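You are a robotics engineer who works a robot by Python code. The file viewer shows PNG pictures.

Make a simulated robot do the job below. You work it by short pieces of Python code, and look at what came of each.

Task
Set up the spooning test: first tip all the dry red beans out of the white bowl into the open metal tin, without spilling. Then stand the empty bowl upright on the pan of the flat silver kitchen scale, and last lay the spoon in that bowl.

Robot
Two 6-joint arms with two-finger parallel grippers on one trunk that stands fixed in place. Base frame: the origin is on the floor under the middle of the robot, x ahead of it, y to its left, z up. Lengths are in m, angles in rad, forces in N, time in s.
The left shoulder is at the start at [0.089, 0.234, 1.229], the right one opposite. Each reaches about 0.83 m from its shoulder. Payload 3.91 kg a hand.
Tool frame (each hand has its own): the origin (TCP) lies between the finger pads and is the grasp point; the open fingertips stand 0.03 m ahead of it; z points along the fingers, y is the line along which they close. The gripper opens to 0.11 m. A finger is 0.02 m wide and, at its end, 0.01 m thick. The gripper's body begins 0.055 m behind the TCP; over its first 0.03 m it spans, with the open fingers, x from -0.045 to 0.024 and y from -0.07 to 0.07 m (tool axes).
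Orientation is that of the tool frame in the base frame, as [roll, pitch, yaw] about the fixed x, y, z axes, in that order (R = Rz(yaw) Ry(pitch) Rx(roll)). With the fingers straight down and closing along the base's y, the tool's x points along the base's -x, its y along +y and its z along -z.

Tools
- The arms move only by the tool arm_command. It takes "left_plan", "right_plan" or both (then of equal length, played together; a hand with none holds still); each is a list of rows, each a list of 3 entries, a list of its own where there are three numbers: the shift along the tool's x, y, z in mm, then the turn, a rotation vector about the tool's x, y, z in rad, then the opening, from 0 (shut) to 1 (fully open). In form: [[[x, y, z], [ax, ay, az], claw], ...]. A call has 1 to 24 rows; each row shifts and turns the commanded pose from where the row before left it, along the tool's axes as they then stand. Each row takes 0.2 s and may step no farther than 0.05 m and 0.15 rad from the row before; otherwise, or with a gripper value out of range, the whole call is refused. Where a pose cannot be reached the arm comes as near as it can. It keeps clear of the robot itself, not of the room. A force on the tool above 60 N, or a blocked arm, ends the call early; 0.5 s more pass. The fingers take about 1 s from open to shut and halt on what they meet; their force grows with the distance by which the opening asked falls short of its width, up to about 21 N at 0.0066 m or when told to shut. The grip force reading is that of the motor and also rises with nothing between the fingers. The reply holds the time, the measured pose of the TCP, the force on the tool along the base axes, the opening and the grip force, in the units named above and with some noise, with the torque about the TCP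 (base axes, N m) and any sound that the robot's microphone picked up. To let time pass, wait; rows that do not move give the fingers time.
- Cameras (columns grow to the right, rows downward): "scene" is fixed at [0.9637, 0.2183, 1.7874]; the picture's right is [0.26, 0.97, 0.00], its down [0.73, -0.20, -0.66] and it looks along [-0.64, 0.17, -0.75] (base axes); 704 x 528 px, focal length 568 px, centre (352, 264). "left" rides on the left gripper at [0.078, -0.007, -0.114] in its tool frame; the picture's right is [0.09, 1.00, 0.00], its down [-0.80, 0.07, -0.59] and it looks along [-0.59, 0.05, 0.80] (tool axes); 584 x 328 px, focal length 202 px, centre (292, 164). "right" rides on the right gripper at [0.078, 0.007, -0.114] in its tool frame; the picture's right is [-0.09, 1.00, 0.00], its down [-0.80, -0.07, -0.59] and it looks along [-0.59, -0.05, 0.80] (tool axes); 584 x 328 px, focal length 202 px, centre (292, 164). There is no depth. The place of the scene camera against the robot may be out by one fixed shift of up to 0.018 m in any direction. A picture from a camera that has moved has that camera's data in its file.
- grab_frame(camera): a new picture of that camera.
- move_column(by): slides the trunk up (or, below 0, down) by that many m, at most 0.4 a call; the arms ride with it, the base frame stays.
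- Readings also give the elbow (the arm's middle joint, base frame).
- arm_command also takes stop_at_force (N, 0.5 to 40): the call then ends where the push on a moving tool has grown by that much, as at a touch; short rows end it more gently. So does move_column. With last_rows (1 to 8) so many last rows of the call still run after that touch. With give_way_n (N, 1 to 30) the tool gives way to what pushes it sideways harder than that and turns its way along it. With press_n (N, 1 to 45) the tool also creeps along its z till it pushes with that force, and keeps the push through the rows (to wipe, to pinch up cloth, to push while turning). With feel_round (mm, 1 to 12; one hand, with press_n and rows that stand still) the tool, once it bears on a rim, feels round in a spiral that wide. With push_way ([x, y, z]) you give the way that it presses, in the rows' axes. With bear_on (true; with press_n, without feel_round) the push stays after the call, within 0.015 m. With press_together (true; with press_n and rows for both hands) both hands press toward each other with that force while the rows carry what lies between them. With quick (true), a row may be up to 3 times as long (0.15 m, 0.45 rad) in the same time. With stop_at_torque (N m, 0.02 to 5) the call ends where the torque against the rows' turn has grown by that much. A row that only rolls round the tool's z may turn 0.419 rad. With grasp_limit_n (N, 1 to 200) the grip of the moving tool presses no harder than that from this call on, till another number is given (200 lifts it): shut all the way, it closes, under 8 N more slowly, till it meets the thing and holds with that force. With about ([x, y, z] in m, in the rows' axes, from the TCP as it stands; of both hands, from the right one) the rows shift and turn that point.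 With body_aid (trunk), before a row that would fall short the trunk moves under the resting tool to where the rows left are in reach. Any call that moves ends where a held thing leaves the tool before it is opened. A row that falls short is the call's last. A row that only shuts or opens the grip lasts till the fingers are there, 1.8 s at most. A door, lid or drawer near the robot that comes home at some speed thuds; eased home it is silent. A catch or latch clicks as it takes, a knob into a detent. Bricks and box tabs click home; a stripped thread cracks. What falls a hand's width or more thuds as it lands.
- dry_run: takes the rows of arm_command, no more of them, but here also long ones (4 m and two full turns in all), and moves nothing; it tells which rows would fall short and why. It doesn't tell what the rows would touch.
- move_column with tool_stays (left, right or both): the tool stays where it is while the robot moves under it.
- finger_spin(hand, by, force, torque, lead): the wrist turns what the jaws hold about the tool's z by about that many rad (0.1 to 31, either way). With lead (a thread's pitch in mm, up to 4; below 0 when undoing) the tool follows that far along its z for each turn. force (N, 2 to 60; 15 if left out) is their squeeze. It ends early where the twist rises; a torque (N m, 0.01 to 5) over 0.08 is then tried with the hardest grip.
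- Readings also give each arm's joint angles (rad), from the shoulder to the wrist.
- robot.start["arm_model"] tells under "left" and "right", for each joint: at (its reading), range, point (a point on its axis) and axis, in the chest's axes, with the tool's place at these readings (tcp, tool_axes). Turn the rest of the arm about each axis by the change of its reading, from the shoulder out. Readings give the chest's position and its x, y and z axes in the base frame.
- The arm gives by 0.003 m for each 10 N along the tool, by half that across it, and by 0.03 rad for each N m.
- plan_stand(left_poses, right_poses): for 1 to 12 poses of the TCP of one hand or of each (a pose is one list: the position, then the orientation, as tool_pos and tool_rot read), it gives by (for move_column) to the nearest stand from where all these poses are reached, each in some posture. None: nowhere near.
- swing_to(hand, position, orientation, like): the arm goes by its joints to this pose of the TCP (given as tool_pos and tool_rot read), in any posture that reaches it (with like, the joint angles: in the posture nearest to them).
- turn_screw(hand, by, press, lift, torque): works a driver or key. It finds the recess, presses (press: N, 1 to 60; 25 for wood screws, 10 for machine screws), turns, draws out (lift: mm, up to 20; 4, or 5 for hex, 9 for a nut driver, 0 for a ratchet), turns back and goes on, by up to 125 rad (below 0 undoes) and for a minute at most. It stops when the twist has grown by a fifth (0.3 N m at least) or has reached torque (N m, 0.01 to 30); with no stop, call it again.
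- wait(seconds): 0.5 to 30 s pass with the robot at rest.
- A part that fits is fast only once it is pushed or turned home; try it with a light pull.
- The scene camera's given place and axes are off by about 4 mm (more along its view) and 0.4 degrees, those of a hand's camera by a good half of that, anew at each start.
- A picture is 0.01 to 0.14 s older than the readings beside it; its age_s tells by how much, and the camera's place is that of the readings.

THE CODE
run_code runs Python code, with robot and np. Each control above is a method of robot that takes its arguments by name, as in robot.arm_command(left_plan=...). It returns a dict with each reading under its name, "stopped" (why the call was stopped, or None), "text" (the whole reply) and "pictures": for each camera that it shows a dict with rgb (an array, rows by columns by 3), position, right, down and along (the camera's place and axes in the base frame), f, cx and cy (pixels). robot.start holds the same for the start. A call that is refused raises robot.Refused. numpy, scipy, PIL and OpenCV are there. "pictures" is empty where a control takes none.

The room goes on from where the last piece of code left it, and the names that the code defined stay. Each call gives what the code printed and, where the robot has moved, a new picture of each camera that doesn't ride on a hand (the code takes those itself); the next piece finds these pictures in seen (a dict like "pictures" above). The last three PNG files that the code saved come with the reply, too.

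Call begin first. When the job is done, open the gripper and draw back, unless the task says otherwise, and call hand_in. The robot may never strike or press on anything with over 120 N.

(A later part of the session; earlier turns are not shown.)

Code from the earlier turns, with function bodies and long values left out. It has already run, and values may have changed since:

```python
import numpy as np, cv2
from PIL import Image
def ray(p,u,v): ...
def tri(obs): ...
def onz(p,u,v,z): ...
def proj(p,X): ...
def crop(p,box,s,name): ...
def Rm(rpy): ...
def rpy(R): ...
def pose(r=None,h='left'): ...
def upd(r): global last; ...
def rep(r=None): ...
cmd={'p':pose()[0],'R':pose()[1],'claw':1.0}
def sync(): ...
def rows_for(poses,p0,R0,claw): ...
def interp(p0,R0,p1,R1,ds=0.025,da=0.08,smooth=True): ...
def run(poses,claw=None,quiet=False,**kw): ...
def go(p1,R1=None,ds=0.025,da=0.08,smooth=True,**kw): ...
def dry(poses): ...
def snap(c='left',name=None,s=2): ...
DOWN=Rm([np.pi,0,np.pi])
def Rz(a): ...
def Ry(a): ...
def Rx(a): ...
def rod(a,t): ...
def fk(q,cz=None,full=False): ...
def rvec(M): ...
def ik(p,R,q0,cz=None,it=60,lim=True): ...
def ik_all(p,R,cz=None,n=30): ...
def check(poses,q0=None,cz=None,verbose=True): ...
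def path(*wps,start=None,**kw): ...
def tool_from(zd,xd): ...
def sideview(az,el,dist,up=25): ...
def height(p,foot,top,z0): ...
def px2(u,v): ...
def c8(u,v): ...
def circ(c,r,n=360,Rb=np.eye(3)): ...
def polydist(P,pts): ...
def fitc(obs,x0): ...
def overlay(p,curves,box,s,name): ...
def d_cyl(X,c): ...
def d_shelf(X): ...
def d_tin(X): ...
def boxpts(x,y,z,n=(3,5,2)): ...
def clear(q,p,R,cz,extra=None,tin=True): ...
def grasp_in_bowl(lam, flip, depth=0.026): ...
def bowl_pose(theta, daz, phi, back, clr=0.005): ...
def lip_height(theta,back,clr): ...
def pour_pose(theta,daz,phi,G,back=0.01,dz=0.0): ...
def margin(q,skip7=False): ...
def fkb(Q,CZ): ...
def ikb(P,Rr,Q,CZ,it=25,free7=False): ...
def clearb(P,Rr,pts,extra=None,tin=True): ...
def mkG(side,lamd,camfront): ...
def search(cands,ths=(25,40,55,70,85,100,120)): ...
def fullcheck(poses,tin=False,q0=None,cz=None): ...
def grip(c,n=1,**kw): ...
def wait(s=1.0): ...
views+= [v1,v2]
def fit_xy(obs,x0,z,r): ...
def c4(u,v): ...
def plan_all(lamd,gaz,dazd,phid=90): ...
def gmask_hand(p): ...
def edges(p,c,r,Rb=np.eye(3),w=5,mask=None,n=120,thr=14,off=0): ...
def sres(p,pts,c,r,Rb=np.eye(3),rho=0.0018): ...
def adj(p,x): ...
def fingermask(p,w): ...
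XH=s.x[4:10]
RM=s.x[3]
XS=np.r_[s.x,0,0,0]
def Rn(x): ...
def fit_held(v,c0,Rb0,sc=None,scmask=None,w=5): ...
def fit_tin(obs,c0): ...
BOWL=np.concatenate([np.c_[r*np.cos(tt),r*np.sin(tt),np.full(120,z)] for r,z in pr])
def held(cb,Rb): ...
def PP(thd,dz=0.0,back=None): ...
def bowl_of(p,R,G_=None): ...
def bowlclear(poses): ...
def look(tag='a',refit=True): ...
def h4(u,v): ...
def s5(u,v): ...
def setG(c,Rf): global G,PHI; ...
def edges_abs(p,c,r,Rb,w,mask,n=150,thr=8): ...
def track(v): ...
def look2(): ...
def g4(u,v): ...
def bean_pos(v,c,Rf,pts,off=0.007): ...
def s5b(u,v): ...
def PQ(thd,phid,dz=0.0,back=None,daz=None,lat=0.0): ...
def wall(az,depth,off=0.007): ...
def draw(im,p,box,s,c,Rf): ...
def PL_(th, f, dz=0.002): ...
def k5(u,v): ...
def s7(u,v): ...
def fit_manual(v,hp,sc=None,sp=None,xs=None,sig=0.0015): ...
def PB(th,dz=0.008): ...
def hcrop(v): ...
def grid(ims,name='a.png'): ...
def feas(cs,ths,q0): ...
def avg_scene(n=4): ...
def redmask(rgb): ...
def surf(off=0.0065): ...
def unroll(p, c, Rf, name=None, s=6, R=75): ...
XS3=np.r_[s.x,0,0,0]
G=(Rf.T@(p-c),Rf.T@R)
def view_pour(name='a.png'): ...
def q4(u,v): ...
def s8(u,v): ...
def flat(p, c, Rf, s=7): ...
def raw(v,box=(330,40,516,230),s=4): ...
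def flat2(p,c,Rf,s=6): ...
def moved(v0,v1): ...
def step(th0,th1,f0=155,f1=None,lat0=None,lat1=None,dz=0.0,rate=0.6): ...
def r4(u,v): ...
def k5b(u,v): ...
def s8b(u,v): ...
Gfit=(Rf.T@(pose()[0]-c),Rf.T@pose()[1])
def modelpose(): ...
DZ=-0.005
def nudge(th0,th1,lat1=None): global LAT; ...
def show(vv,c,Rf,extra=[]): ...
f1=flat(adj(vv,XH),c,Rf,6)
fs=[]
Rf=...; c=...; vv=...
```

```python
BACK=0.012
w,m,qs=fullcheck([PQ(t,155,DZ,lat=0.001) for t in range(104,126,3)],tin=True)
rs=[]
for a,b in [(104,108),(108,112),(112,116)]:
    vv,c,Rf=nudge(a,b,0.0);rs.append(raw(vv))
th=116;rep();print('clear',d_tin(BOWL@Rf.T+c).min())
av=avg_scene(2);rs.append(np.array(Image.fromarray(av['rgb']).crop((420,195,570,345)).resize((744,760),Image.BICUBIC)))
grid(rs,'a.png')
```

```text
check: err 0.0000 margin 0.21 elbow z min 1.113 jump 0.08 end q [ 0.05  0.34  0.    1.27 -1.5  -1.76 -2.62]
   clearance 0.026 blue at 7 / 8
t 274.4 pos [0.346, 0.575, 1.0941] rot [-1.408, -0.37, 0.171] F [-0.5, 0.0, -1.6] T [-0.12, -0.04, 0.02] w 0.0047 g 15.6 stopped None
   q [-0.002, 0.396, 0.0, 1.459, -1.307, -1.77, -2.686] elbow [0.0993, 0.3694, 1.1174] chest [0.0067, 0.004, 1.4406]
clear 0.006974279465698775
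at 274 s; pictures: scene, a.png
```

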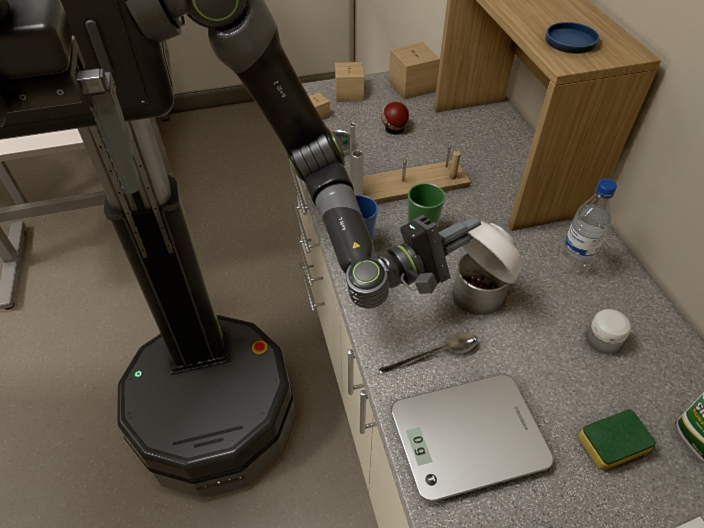

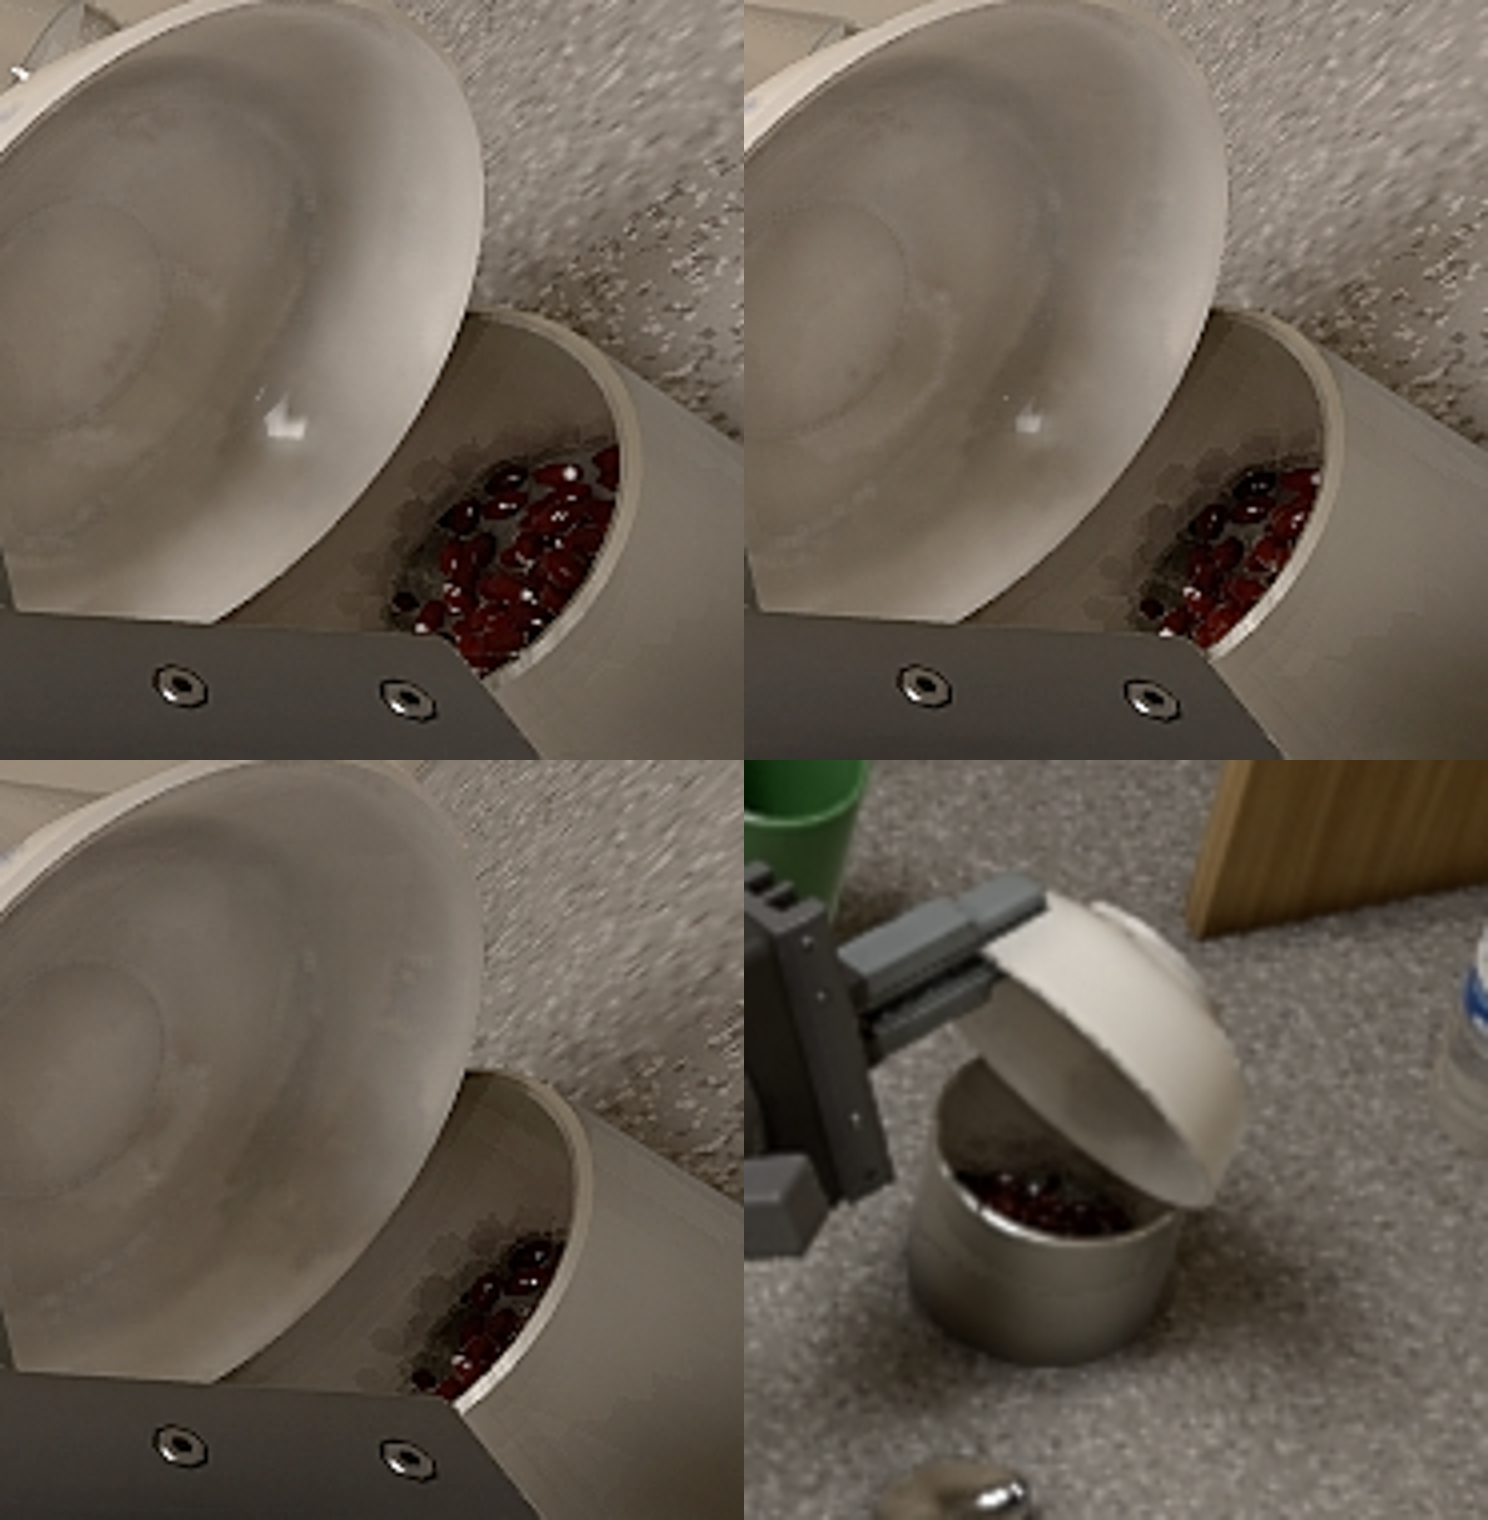

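```python
back_=[PQ(t,155,DZ+0.02*min(1,(116-t)/20),lat=0) for t in np.linspace(116,38,36)[1:]]
roll=[PQ(38-20*a,155-77*a,0.015,back=0.012-0.03*a,daz=295+5*a,lat=0) for a in np.linspace(0,1,21)[1:]]
G_old=G
lev=(np.array([0.37,0.64,1.075])+Rz(np.radians(-138))@Gfit[0],Rz(np.radians(-138))@Gfit[1])
pp=back_+roll+path(lev,start=roll[-1],ds=0.015,da=0.06)
w,m,qs=fullcheck(pp,tin=True);bowlclear(pp)
if w<1e-3 and m>0.05:
    run(pp);G=Gfit
    vv=snap('left','a.png');av=avg_scene(3);crop(av,(330,180,670,520),4,'b.png')
```

```text
check: err 0.0000 margin 0.10 elbow z min 1.121 jump 0.12 end q [-0.48  1.33  0.    1.86  0.89 -1.04 -0.55]
   clearance 0.033 blue at 0 / 64
   bowl clearance tin/green/bottle/blue [0.0076 0.0878 0.0649 0.1567]
t 288.5 pos [0.3234, 0.5912, 1.0753] rot [2.794, -0.062, 2.269] F [0.6, 0.0, -3.2] T [-0.11, 0.13, -0.01] w 0.0047 g 15.5 stopped None
   q [-0.504, 1.358, 0.0, 1.892, 0.873, -1.019, -0.503] elbow [0.0141, 0.5737, 1.3775] chest [0.0056, 0.0041, 1.4397]
   err mm [ 2.1465 -2.4883 -0.4978] rad [ 0.0011 -0.0067 -0.0018]
at 289 s; pictures: scene, a.png, b.png
```

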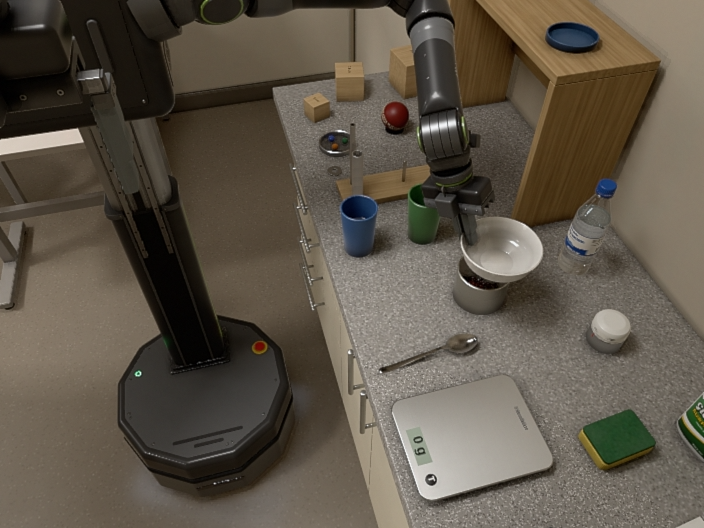

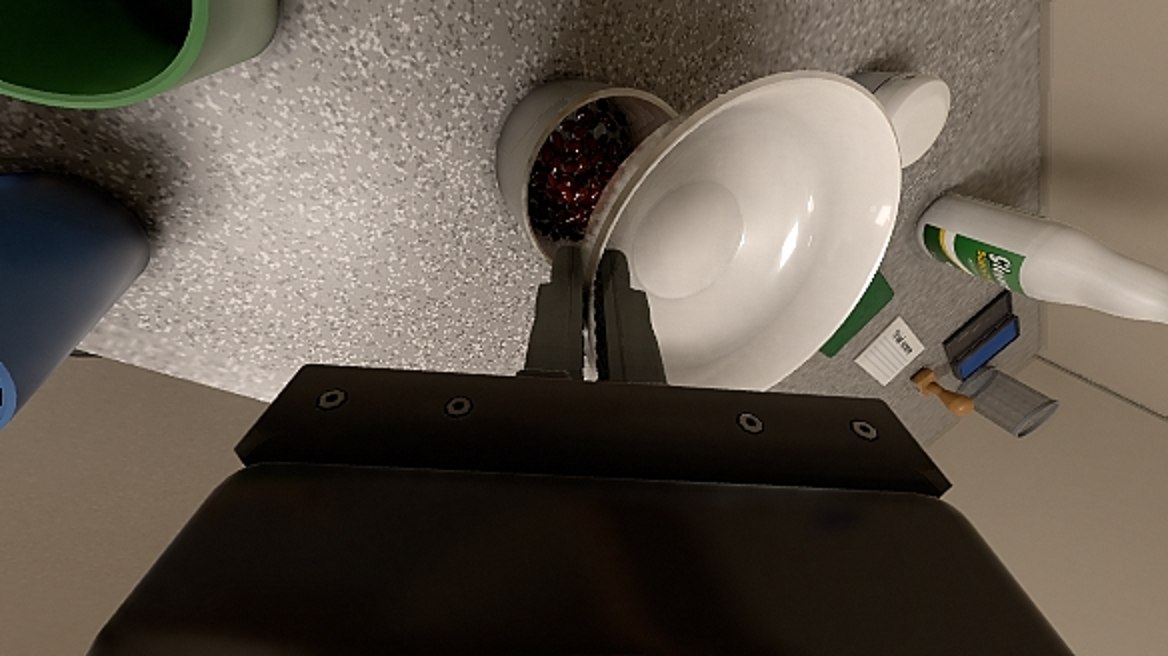

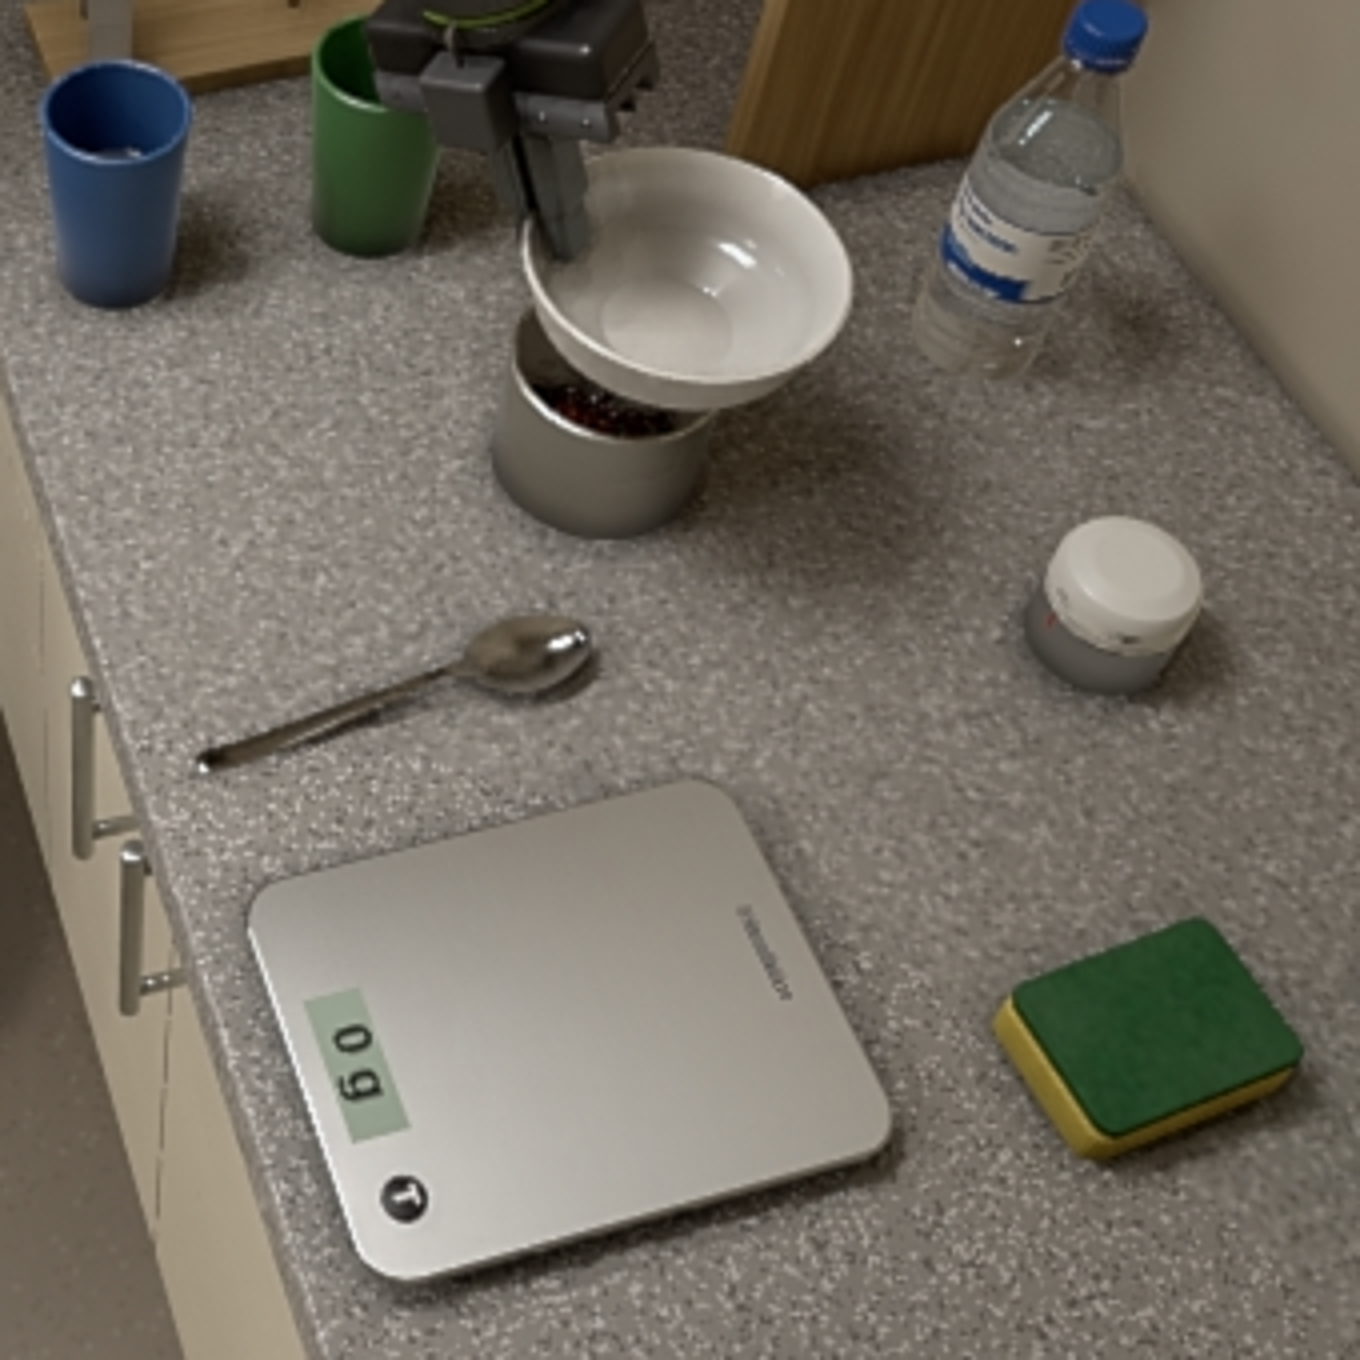

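```python
def s4(u,v):return (330+(u+0.5)/4-0.5,180+(v+0.5)/4-0.5)
ps=adj(av,XS)
print('T',tri([(ps,*s4(404,1198)),(adj(views[4],XH),*px2(186,350)),(adj(views[1],XH),*px2(600,329))]))
for z in (0.922,0.928):
    C4=np.array([onz(ps,*s4(*a),z) for a in [(238,896),(714,773),(908,1148),(375,1291)]]);print(C4,C4.mean(0),'display',onz(ps,*s4(385,1060),z))
hp=[px2(*a) for a in [(805,70),(740,87),(680,124),(630,180),(600,240),(860,88),(893,135),(902,185),(885,255),(850,315),(810,358),(772,388)]]
sp=[s4(*a) for a in [(680,147),(770,170),(835,225),(852,280),(825,340),(760,378),(680,383),(600,355),(545,305),(523,255),(600,157)]]
c,Rf=fit_manual(vv,hp,av,sp,xs=XS3,sig=0.002)
p,R=pose();G=(Rf.T@(p-c),Rf.T@R);sync();print(G[0],G[1][:,2])
SC=np.array([C4.mean(0)[0],C4.mean(0)[1]+0.012,0.926])
for yaw in (-138,-150,-120):
    wps=[held([0.50,0.56,1.06],Rz(np.radians(yaw))),held(SC+[0,0,0.09],Rz(np.radians(yaw))),held(SC+[0,0,0.05],Rz(np.radians(yaw)))]
    fullcheck(path(*wps),tin=True)
```

```text
T (array([0.6772, 0.4128, 0.9339]), [0.0013225824072380014, 0.001041110656823784, 0.0007749682891104066])
[[0.5358 0.3911 0.922 ]
 [0.5339 0.6096 0.922 ]
 [0.7059 0.61   0.922 ]
 [0.7029 0.3917 0.922 ]] [0.6196 0.5006 0.922 ] display [0.6194 0.4261 0.922 ]
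[[0.5387 0.3899 0.928 ]
 [0.5368 0.6069 0.928 ]
 [0.7076 0.6073 0.928 ]
 [0.7047 0.3905 0.928 ]] [0.6219 0.4986 0.928 ] display [0.6217 0.4246 0.928 ]
rot(tool) deg [-0.5 -1.5 -0. ] shift [-0.   2.7  0.3] res [1.1 0.2 0.3 0.  0.8 0.1 0.8 0.5 0.3 0.  0.3 0.4 0.  1.4 0.2 0.2 0.  0.3
 0.7 0.6 0.5 1.1 1.1 0.6 0.5 0.3]
 tilt 1.8 az 156 centre [0.3744 0.6388 1.0759]
[0.0698 0.002  0.0002] [-0.3294 -0.0774 -0.941 ]
check: err 0.0000 margin 0.40 elbow z min 1.164 jump 0.09 end q [ 0.42  0.46  0.    1.15  0.17 -1.39 -0.94]
   clearance 0.053 tin at 2 / 22
check: err 0.0000 margin 0.50 elbow z min 1.164 jump 0.08 end q [ 0.37  0.5   0.    1.2   0.27 -1.33 -1.15]
   clearance 0.052 tin at 3 / 22
check: err 0.0000 margin 0.26 elbow z min 1.168 jump 0.10 end q [ 0.53  0.4   0.    1.    0.05 -1.44 -0.63]
   clearance 0.054 tin at 2 / 24
at 289 s; pictures: none, as the robot has not moved
```

```python
SC=np.array([0.621,0.508,0.930]);RY=Rz(np.radians(-145))
wps=[held([0.49,0.57,1.07],RY),held(SC+[0,0,0.054+0.03],RY)]
dry(wps+[held(SC+[0,0,0.045],RY)])
run(path(*wps,ds=0.02,da=0.05))
vv=snap('left');av=avg_scene(2);c,Rf=bowl_of(*pose())
overlay(adj(vv,XH),[circ(c,RM,60,Rf),circ(SC,0.03,30)],(0,0,584,250),2,'a.png')
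overlay(adj(av,XS),[circ(c,RM,60,Rf),circ(SC,0.03,30)],(370,320,590,520),5,'b.png')
```

```text
every row is in reach
t 293.7 pos [0.5648, 0.4679, 1.016] rot [2.8, -0.086, 2.157] F [-0.1, -0.1, -1.6] T [-0.08, 0.13, 0.02] w 0.0047 g 15.5 stopped None
   q [0.368, 0.524, 0.0, 1.353, 0.258, -1.487, -1.028] elbow [0.228, 0.4017, 1.1673] chest [0.0068, 0.0035, 1.4397]
   err mm [-0.2092  1.5686  1.761 ] rad [ 0.0004 -0.0095 -0.    ]
at 294 s; pictures: scene, a.png, b.png
```

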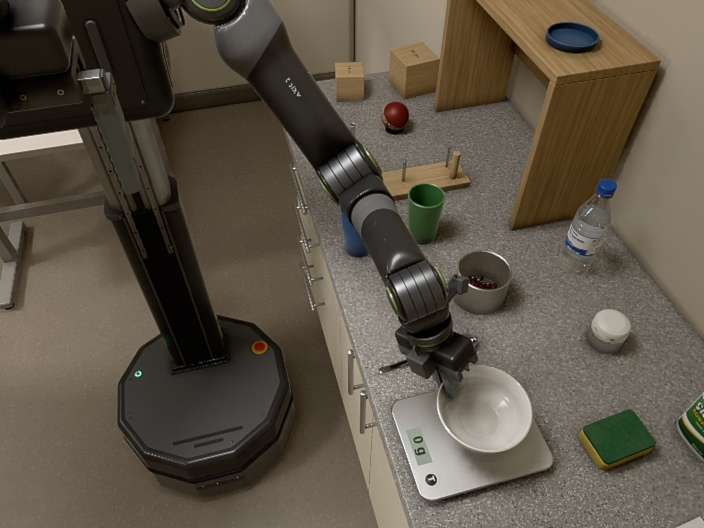

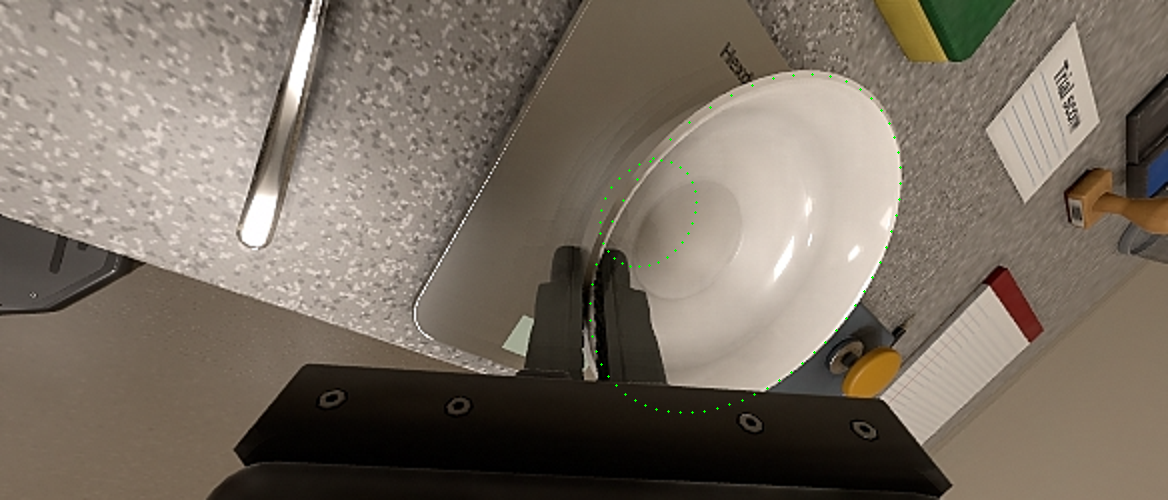

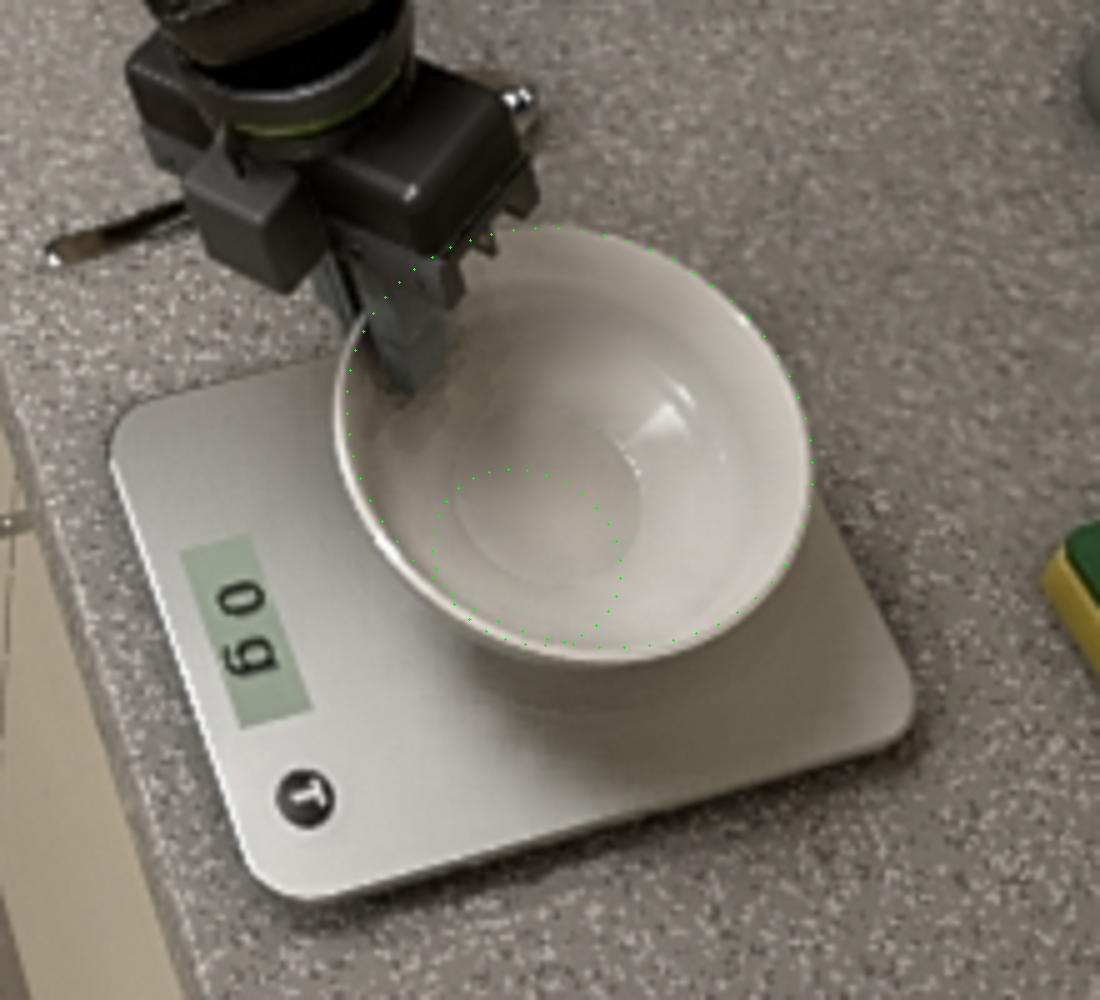

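```python
go(*held(SC+[0,0,0.054+0.012],RY),ds=0.008)
r=go(*held(SC+[0,0,0.054-0.012],RY),ds=0.0015,smooth=False,stop_at_force=2.5)
wait(1.0);print('rim centre',bowl_of(*pose())[0])
crop(avg_scene(2),(370,320,590,520),5,'b.png')
```

```text
t 295.1 pos [0.5666, 0.4679, 0.9985] rot [2.801, -0.087, 2.158] F [-0.8, -0.4, -2.2] T [-0.07, 0.09, -0.01] w 0.0047 g 15.0 stopped None
   q [0.368, 0.503, 0.0, 1.3, 0.237, -1.435, -1.035] elbow [0.2276, 0.3976, 1.1597] chest [0.0068, 0.0034, 1.4397]
   err mm [1.5908 1.5686 2.261 ] rad [ 0.0007 -0.0081  0.001 ]
STOPPED stopped in row 14 (left hand): the force on the tool changed by as much as was asked; the commanded pose now lies on the row's line, as far along as the tool got
t 298.4 pos [0.5646, 0.4679, 0.9816] rot [2.798, -0.085, 2.156] F [-0.2, 0.3, -0.4] T [-0.11, 0.03, -0.07] w 0.0046 g 15.8 stopped stopped in row 14 (left hand): the force on the tool changed by as much as was asked; the commanded pose now lies on the row's line, as far along as the tool got
   q [0.36, 0.489, 0.0, 1.257, 0.227, -1.382, -1.042] elbow [0.2235, 0.3913, 1.1608] chest [0.0066, 0.0032, 1.4397]
   err mm [0. 0. 0.] rad [0. 0. 0.]
t 299.4 pos [0.5646, 0.468, 0.9817] rot [2.798, -0.085, 2.156] F [0.3, -0.1, -2.5] T [-0.11, 0.06, -0.04] w 0.0046 g 15.6 stopped None
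   q [0.36, 0.489, 0.0, 1.257, 0.227, -1.382, -1.042] elbow [0.2235, 0.3913, 1.1608] chest [0.0066, 0.0032, 1.4397]
rim centre [0.6206 0.5096 0.9821]
at 299 s; pictures: scene, b.png
```

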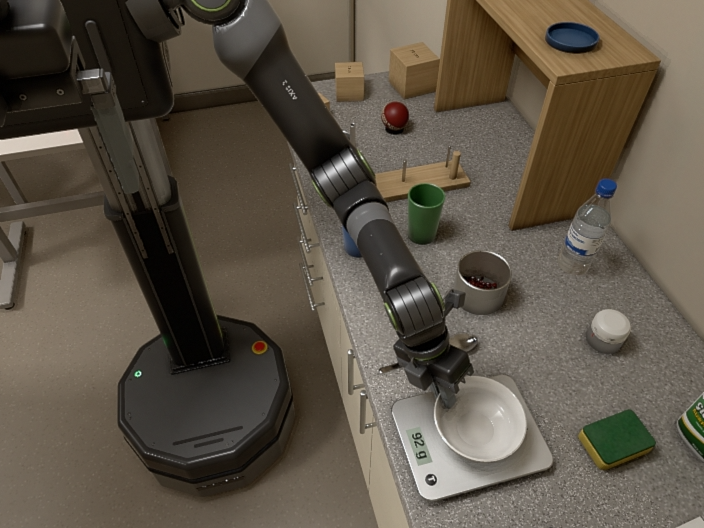

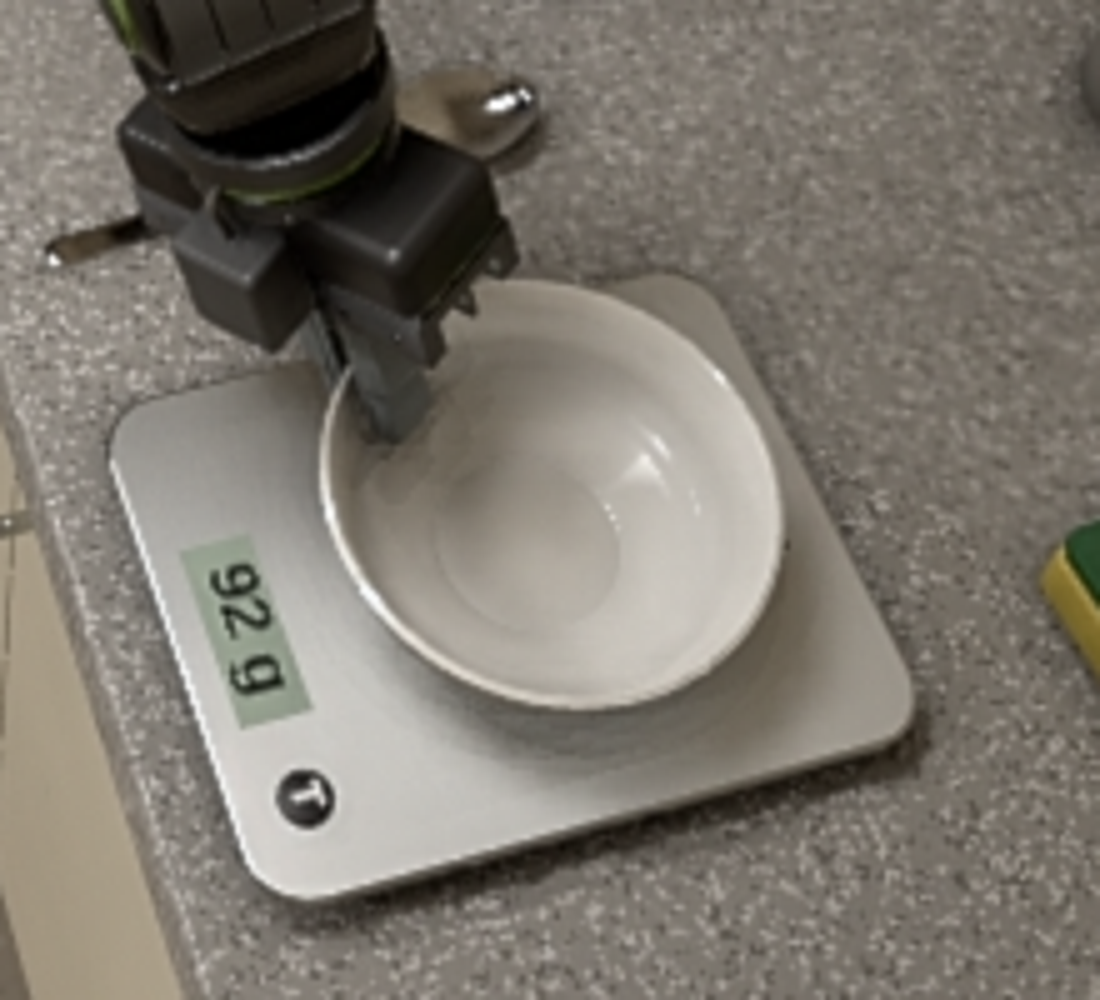

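```python
go(cmd['p']+[0,0,-0.001],ds=0.001,smooth=False)
grip(0.09);grip(0.24)
crop(snap('scene'),(370,320,590,520),4,'a.png')
go(cmd['p']-cmd['R'][:,2]*0.07,ds=0.01)
wait(0.6)
vbowl=snap('left','c.png');crop(avg_scene(2),(370,320,590,520),5,'b.png')
```

```text
t 300.1 pos [0.565, 0.4682, 0.9819] rot [2.802, -0.087, 2.155] F [0.1, -0.6, 0.4] T [-0.05, -0.11, -0.06] w 0.0046 g 15.7 stopped None
   q [0.367, 0.489, 0.0, 1.248, 0.227, -1.384, -1.045] elbow [0.2278, 0.3923, 1.1616] chest [0.0055, 0.0034, 1.44]
   err mm [0.4 0.3 1.3] rad [-0.0005  0.0044 -0.0007]
t 301.2 pos [0.5644, 0.4692, 0.9807] rot [2.803, -0.087, 2.155] F [0.2, -0.1, 0.1] T [0.0, 0.05, 0.05] w 0.0094 g 0.0 stopped None
   q [0.367, 0.487, 0.0, 1.246, 0.227, -1.382, -1.045] elbow [0.2264, 0.3896, 1.16] chest [0.0058, 0.0036, 1.4399]
t 302.0 pos [0.5646, 0.4696, 0.9807] rot [2.807, -0.087, 2.158] F [-0.3, 0.0, 0.2] T [-0.01, 0.02, 0.01] w 0.0268 g 0.0 stopped None
   q [0.367, 0.489, 0.0, 1.244, 0.229, -1.384, -1.047] elbow [0.2264, 0.3927, 1.1618] chest [0.0059, 0.0036, 1.4399]
t 304.8 pos [0.5489, 0.4506, 1.0452] rot [2.807, -0.087, 2.158] F [-0.6, 0.0, -0.8] T [-0.01, 0.0, -0.01] w 0.0268 g 0.0 stopped None
   q [0.34, 0.531, 0.0, 1.511, 0.267, -1.618, -0.99] elbow [0.215, 0.4062, 1.1642] chest [0.0058, 0.0036, 1.4399]
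   err mm [ 0.8664  0.3898 -1.0706] rad [-0.0033  0.0086  0.0028]
t 305.4 pos [0.5489, 0.4504, 1.0451] rot [2.807, -0.087, 2.158] F [0.0, 0.1, 0.3] T [0.01, -0.02, 0.01] w 0.0268 g 0.1 stopped None
   q [0.34, 0.531, 0.0, 1.51, 0.267, -1.618, -0.99] elbow [0.2145, 0.4075, 1.1625] chest [0.0058, 0.0036, 1.4399]
at 305 s; pictures: scene, a.png, c.png, b.png
```

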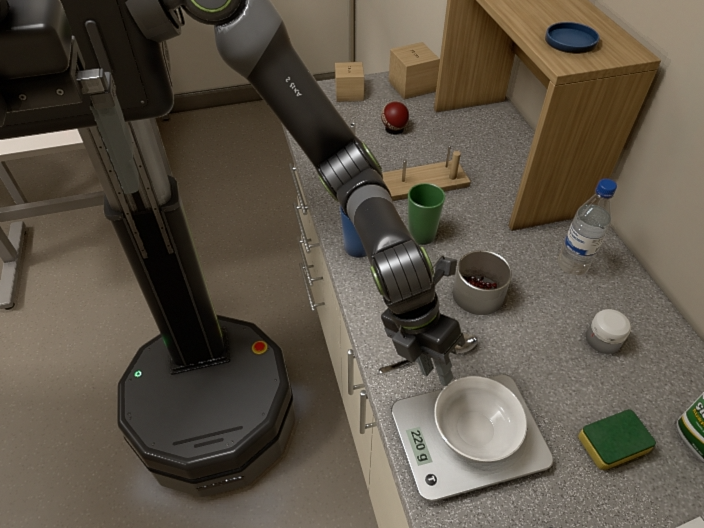

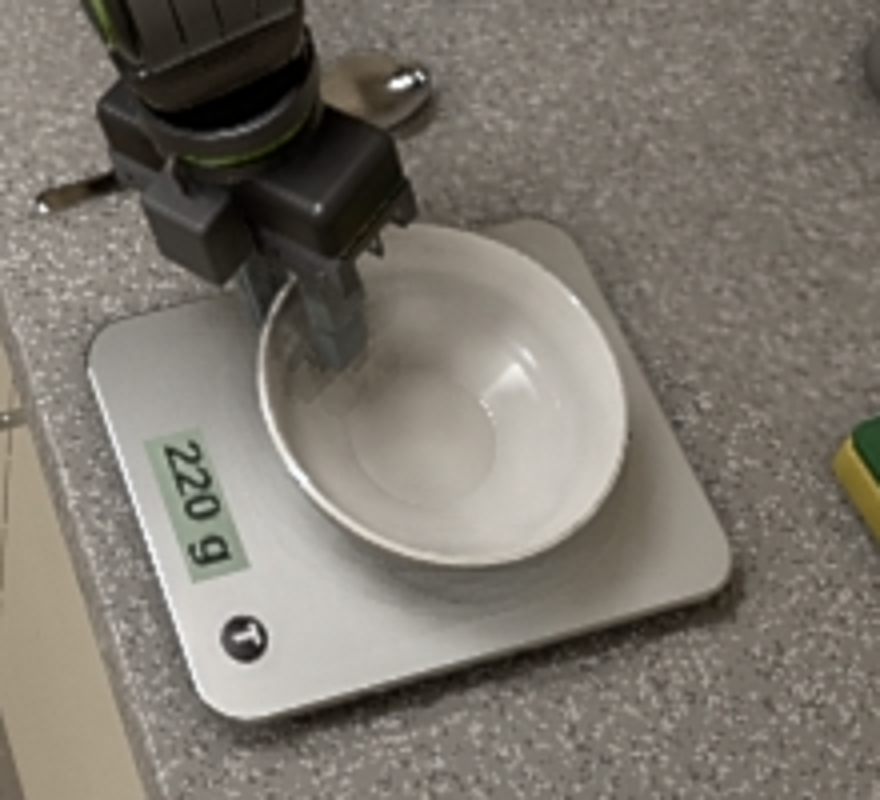

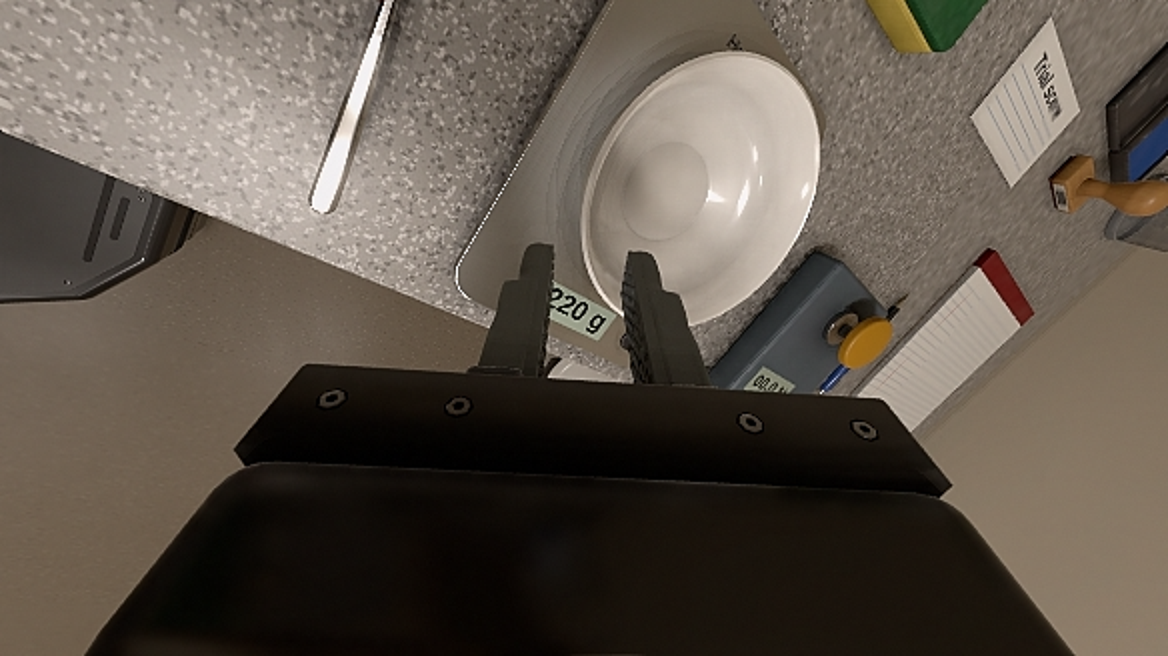

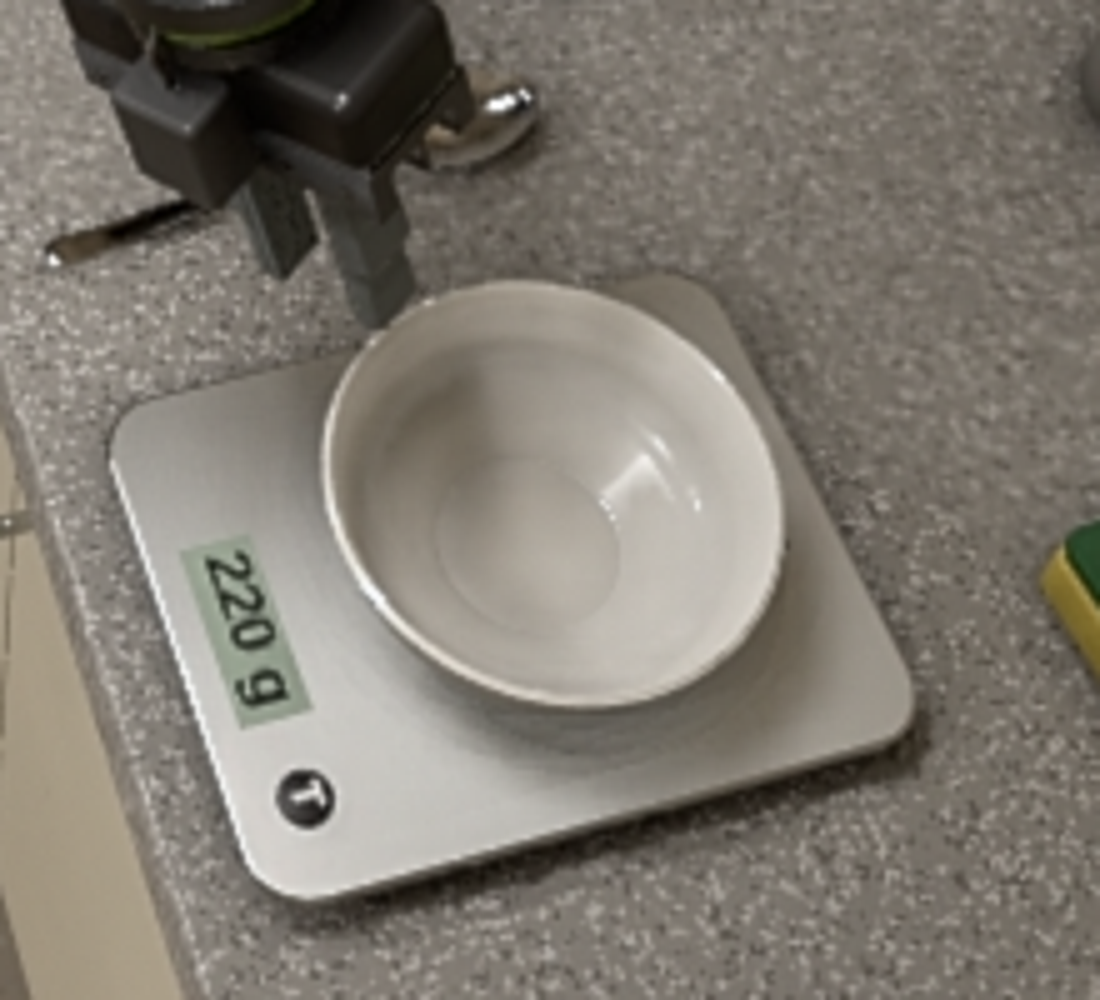

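```python
sync()
wps=[(np.array([0.47,0.52,1.09]),Rz(-0.9)@DOWN),(np.array([0.36,0.655,1.09]),Rz(-1.2)@DOWN),(np.array([0.33,0.62,1.08]),DOWN)]
w,m,qs=fullcheck(path(*wps),tin=True);d=dry(wps)
if w<1e-3 and 'every row' in d['text']:
    run(path(*wps[:2]),claw=1.0);vi1=snap('left','a.png')
    go(*wps[2]);vi2=snap('left','b.png')
```

```text
check: err 0.0000 margin 0.23 elbow z min 1.170 jump 0.10 end q [-0.24  1.29  0.    1.52  1.31 -1.33 -0.11]
   clearance 0.066 tin at 39 / 40
every row is in reach
t 309.6 pos [0.359, 0.657, 1.0894] rot [-3.141, -0.002, 1.94] F [-0.2, 0.5, 0.9] T [0.02, -0.05, -0.01] w 0.1101 g 0.0 stopped None
   q [-0.089, 1.26, 0.0, 1.354, 1.283, -1.419, -1.429] elbow [0.0819, 0.5643, 1.3344] chest [0.0054, 0.0054, 1.4404]
   err mm [-1.   2.  -0.6] rad [ 0.0017  0.0013 -0.0016]
t 314.3 pos [0.3304, 0.6219, 1.0793] rot [3.14, 0.0, 3.141] F [-0.3, -0.5, -0.1] T [0.04, -0.02, -0.01] w 0.1101 g 0.0 stopped None
   q [-0.267, 1.314, 0.0, 1.553, 1.321, -1.304, -0.086] elbow [0.0476, 0.5718, 1.353] chest [0.0053, 0.0051, 1.4404]
   err mm [ 0.4  1.9 -0.7] rad [ 0.0016 -0.     -0.0006]
at 314 s; pictures: scene, a.png, b.png
```

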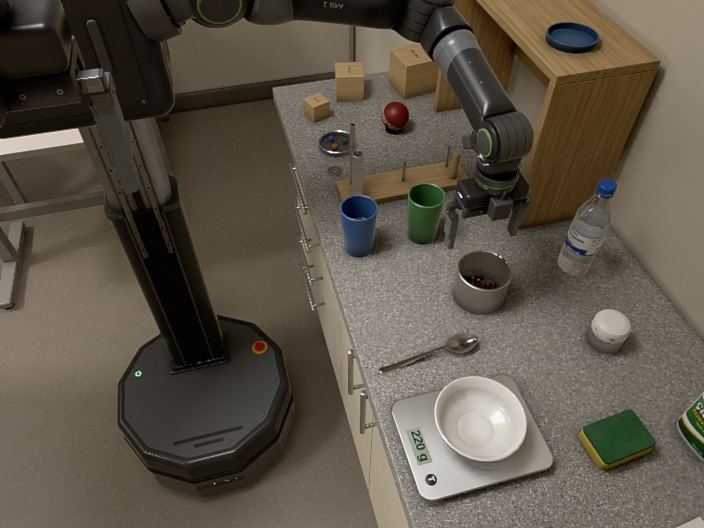

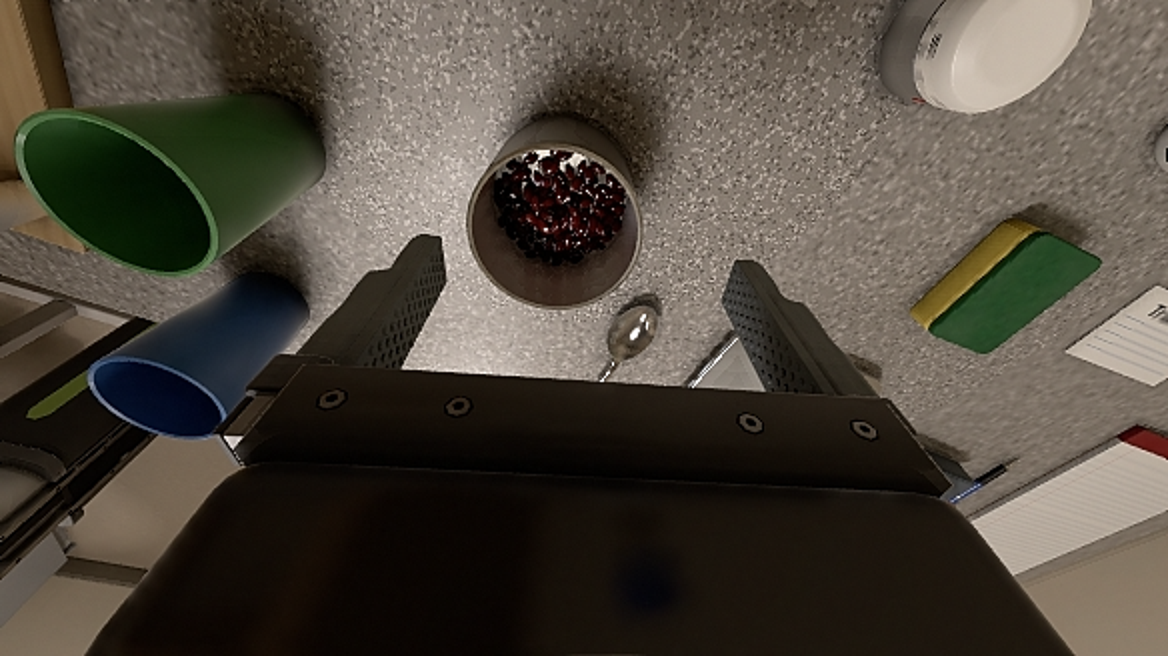

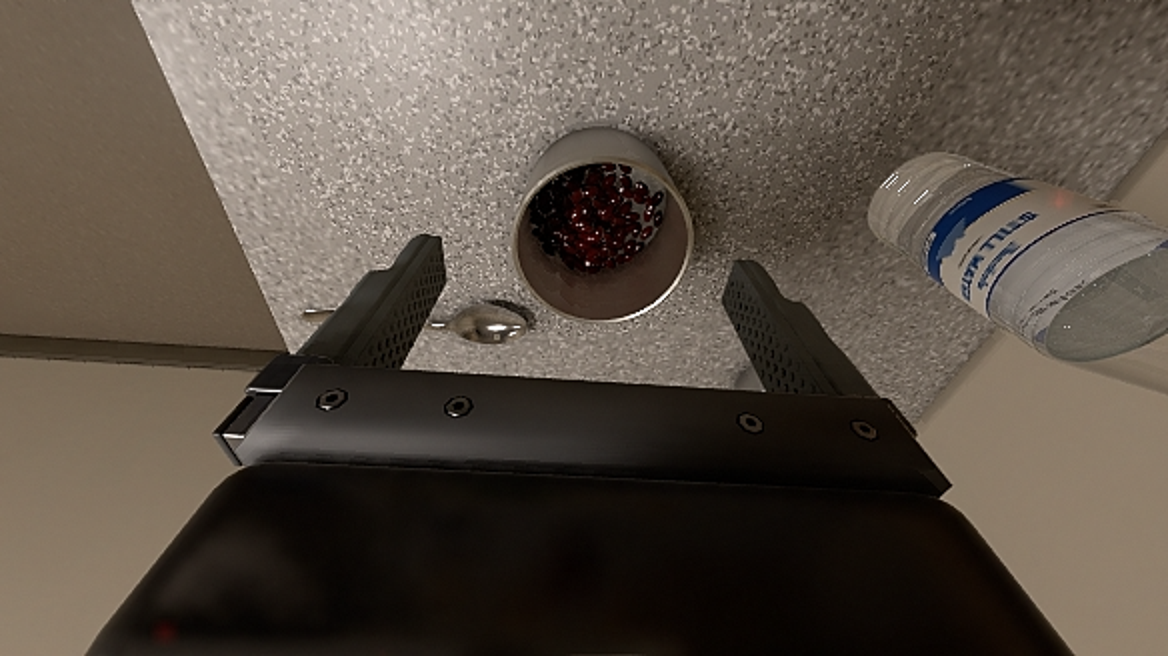

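```python
xy,e=fit_xy([(vi2,[px2(*a) for a in [(514,238),(606,158),(692,235),(603,319)]]),(vi1,[px2(*a) for a in [(469,225),(555,145),(640,225),(553,307)]])],[0.351,0.631],0.9855,0.0492);print(xy,e)
TC=np.array([*xy,0.9855]);pg=np.array([xy[0],xy[1]-0.048,0.987]);sync()
go(pg+[0,0,0.04],DOWN,ds=0.015,claw=0.4)
v=snap('left');overlay(v,[circ(TC,0.049,60)],(0,0,584,250),2,'a.png')
```

```text
[0.3521 0.6333] 1.2955736900373802
t 316.3 pos [0.3529, 0.5823, 1.0285] rot [-3.141, 0.001, 3.141] F [0.0, 0.4, -0.4] T [-0.01, 0.01, 0.0] w 0.0443 g 0.1 stopped None
   q [-0.14, 1.079, 0.0, 1.538, 1.082, -1.415, -0.066] elbow [0.0626, 0.5437, 1.2721] chest [0.006, 0.0046, 1.4398]
   err mm [ 0.8421 -2.9682  1.5   ] rad [-0.0006 -0.001  -0.0006]
at 316 s; pictures: scene, a.png
```

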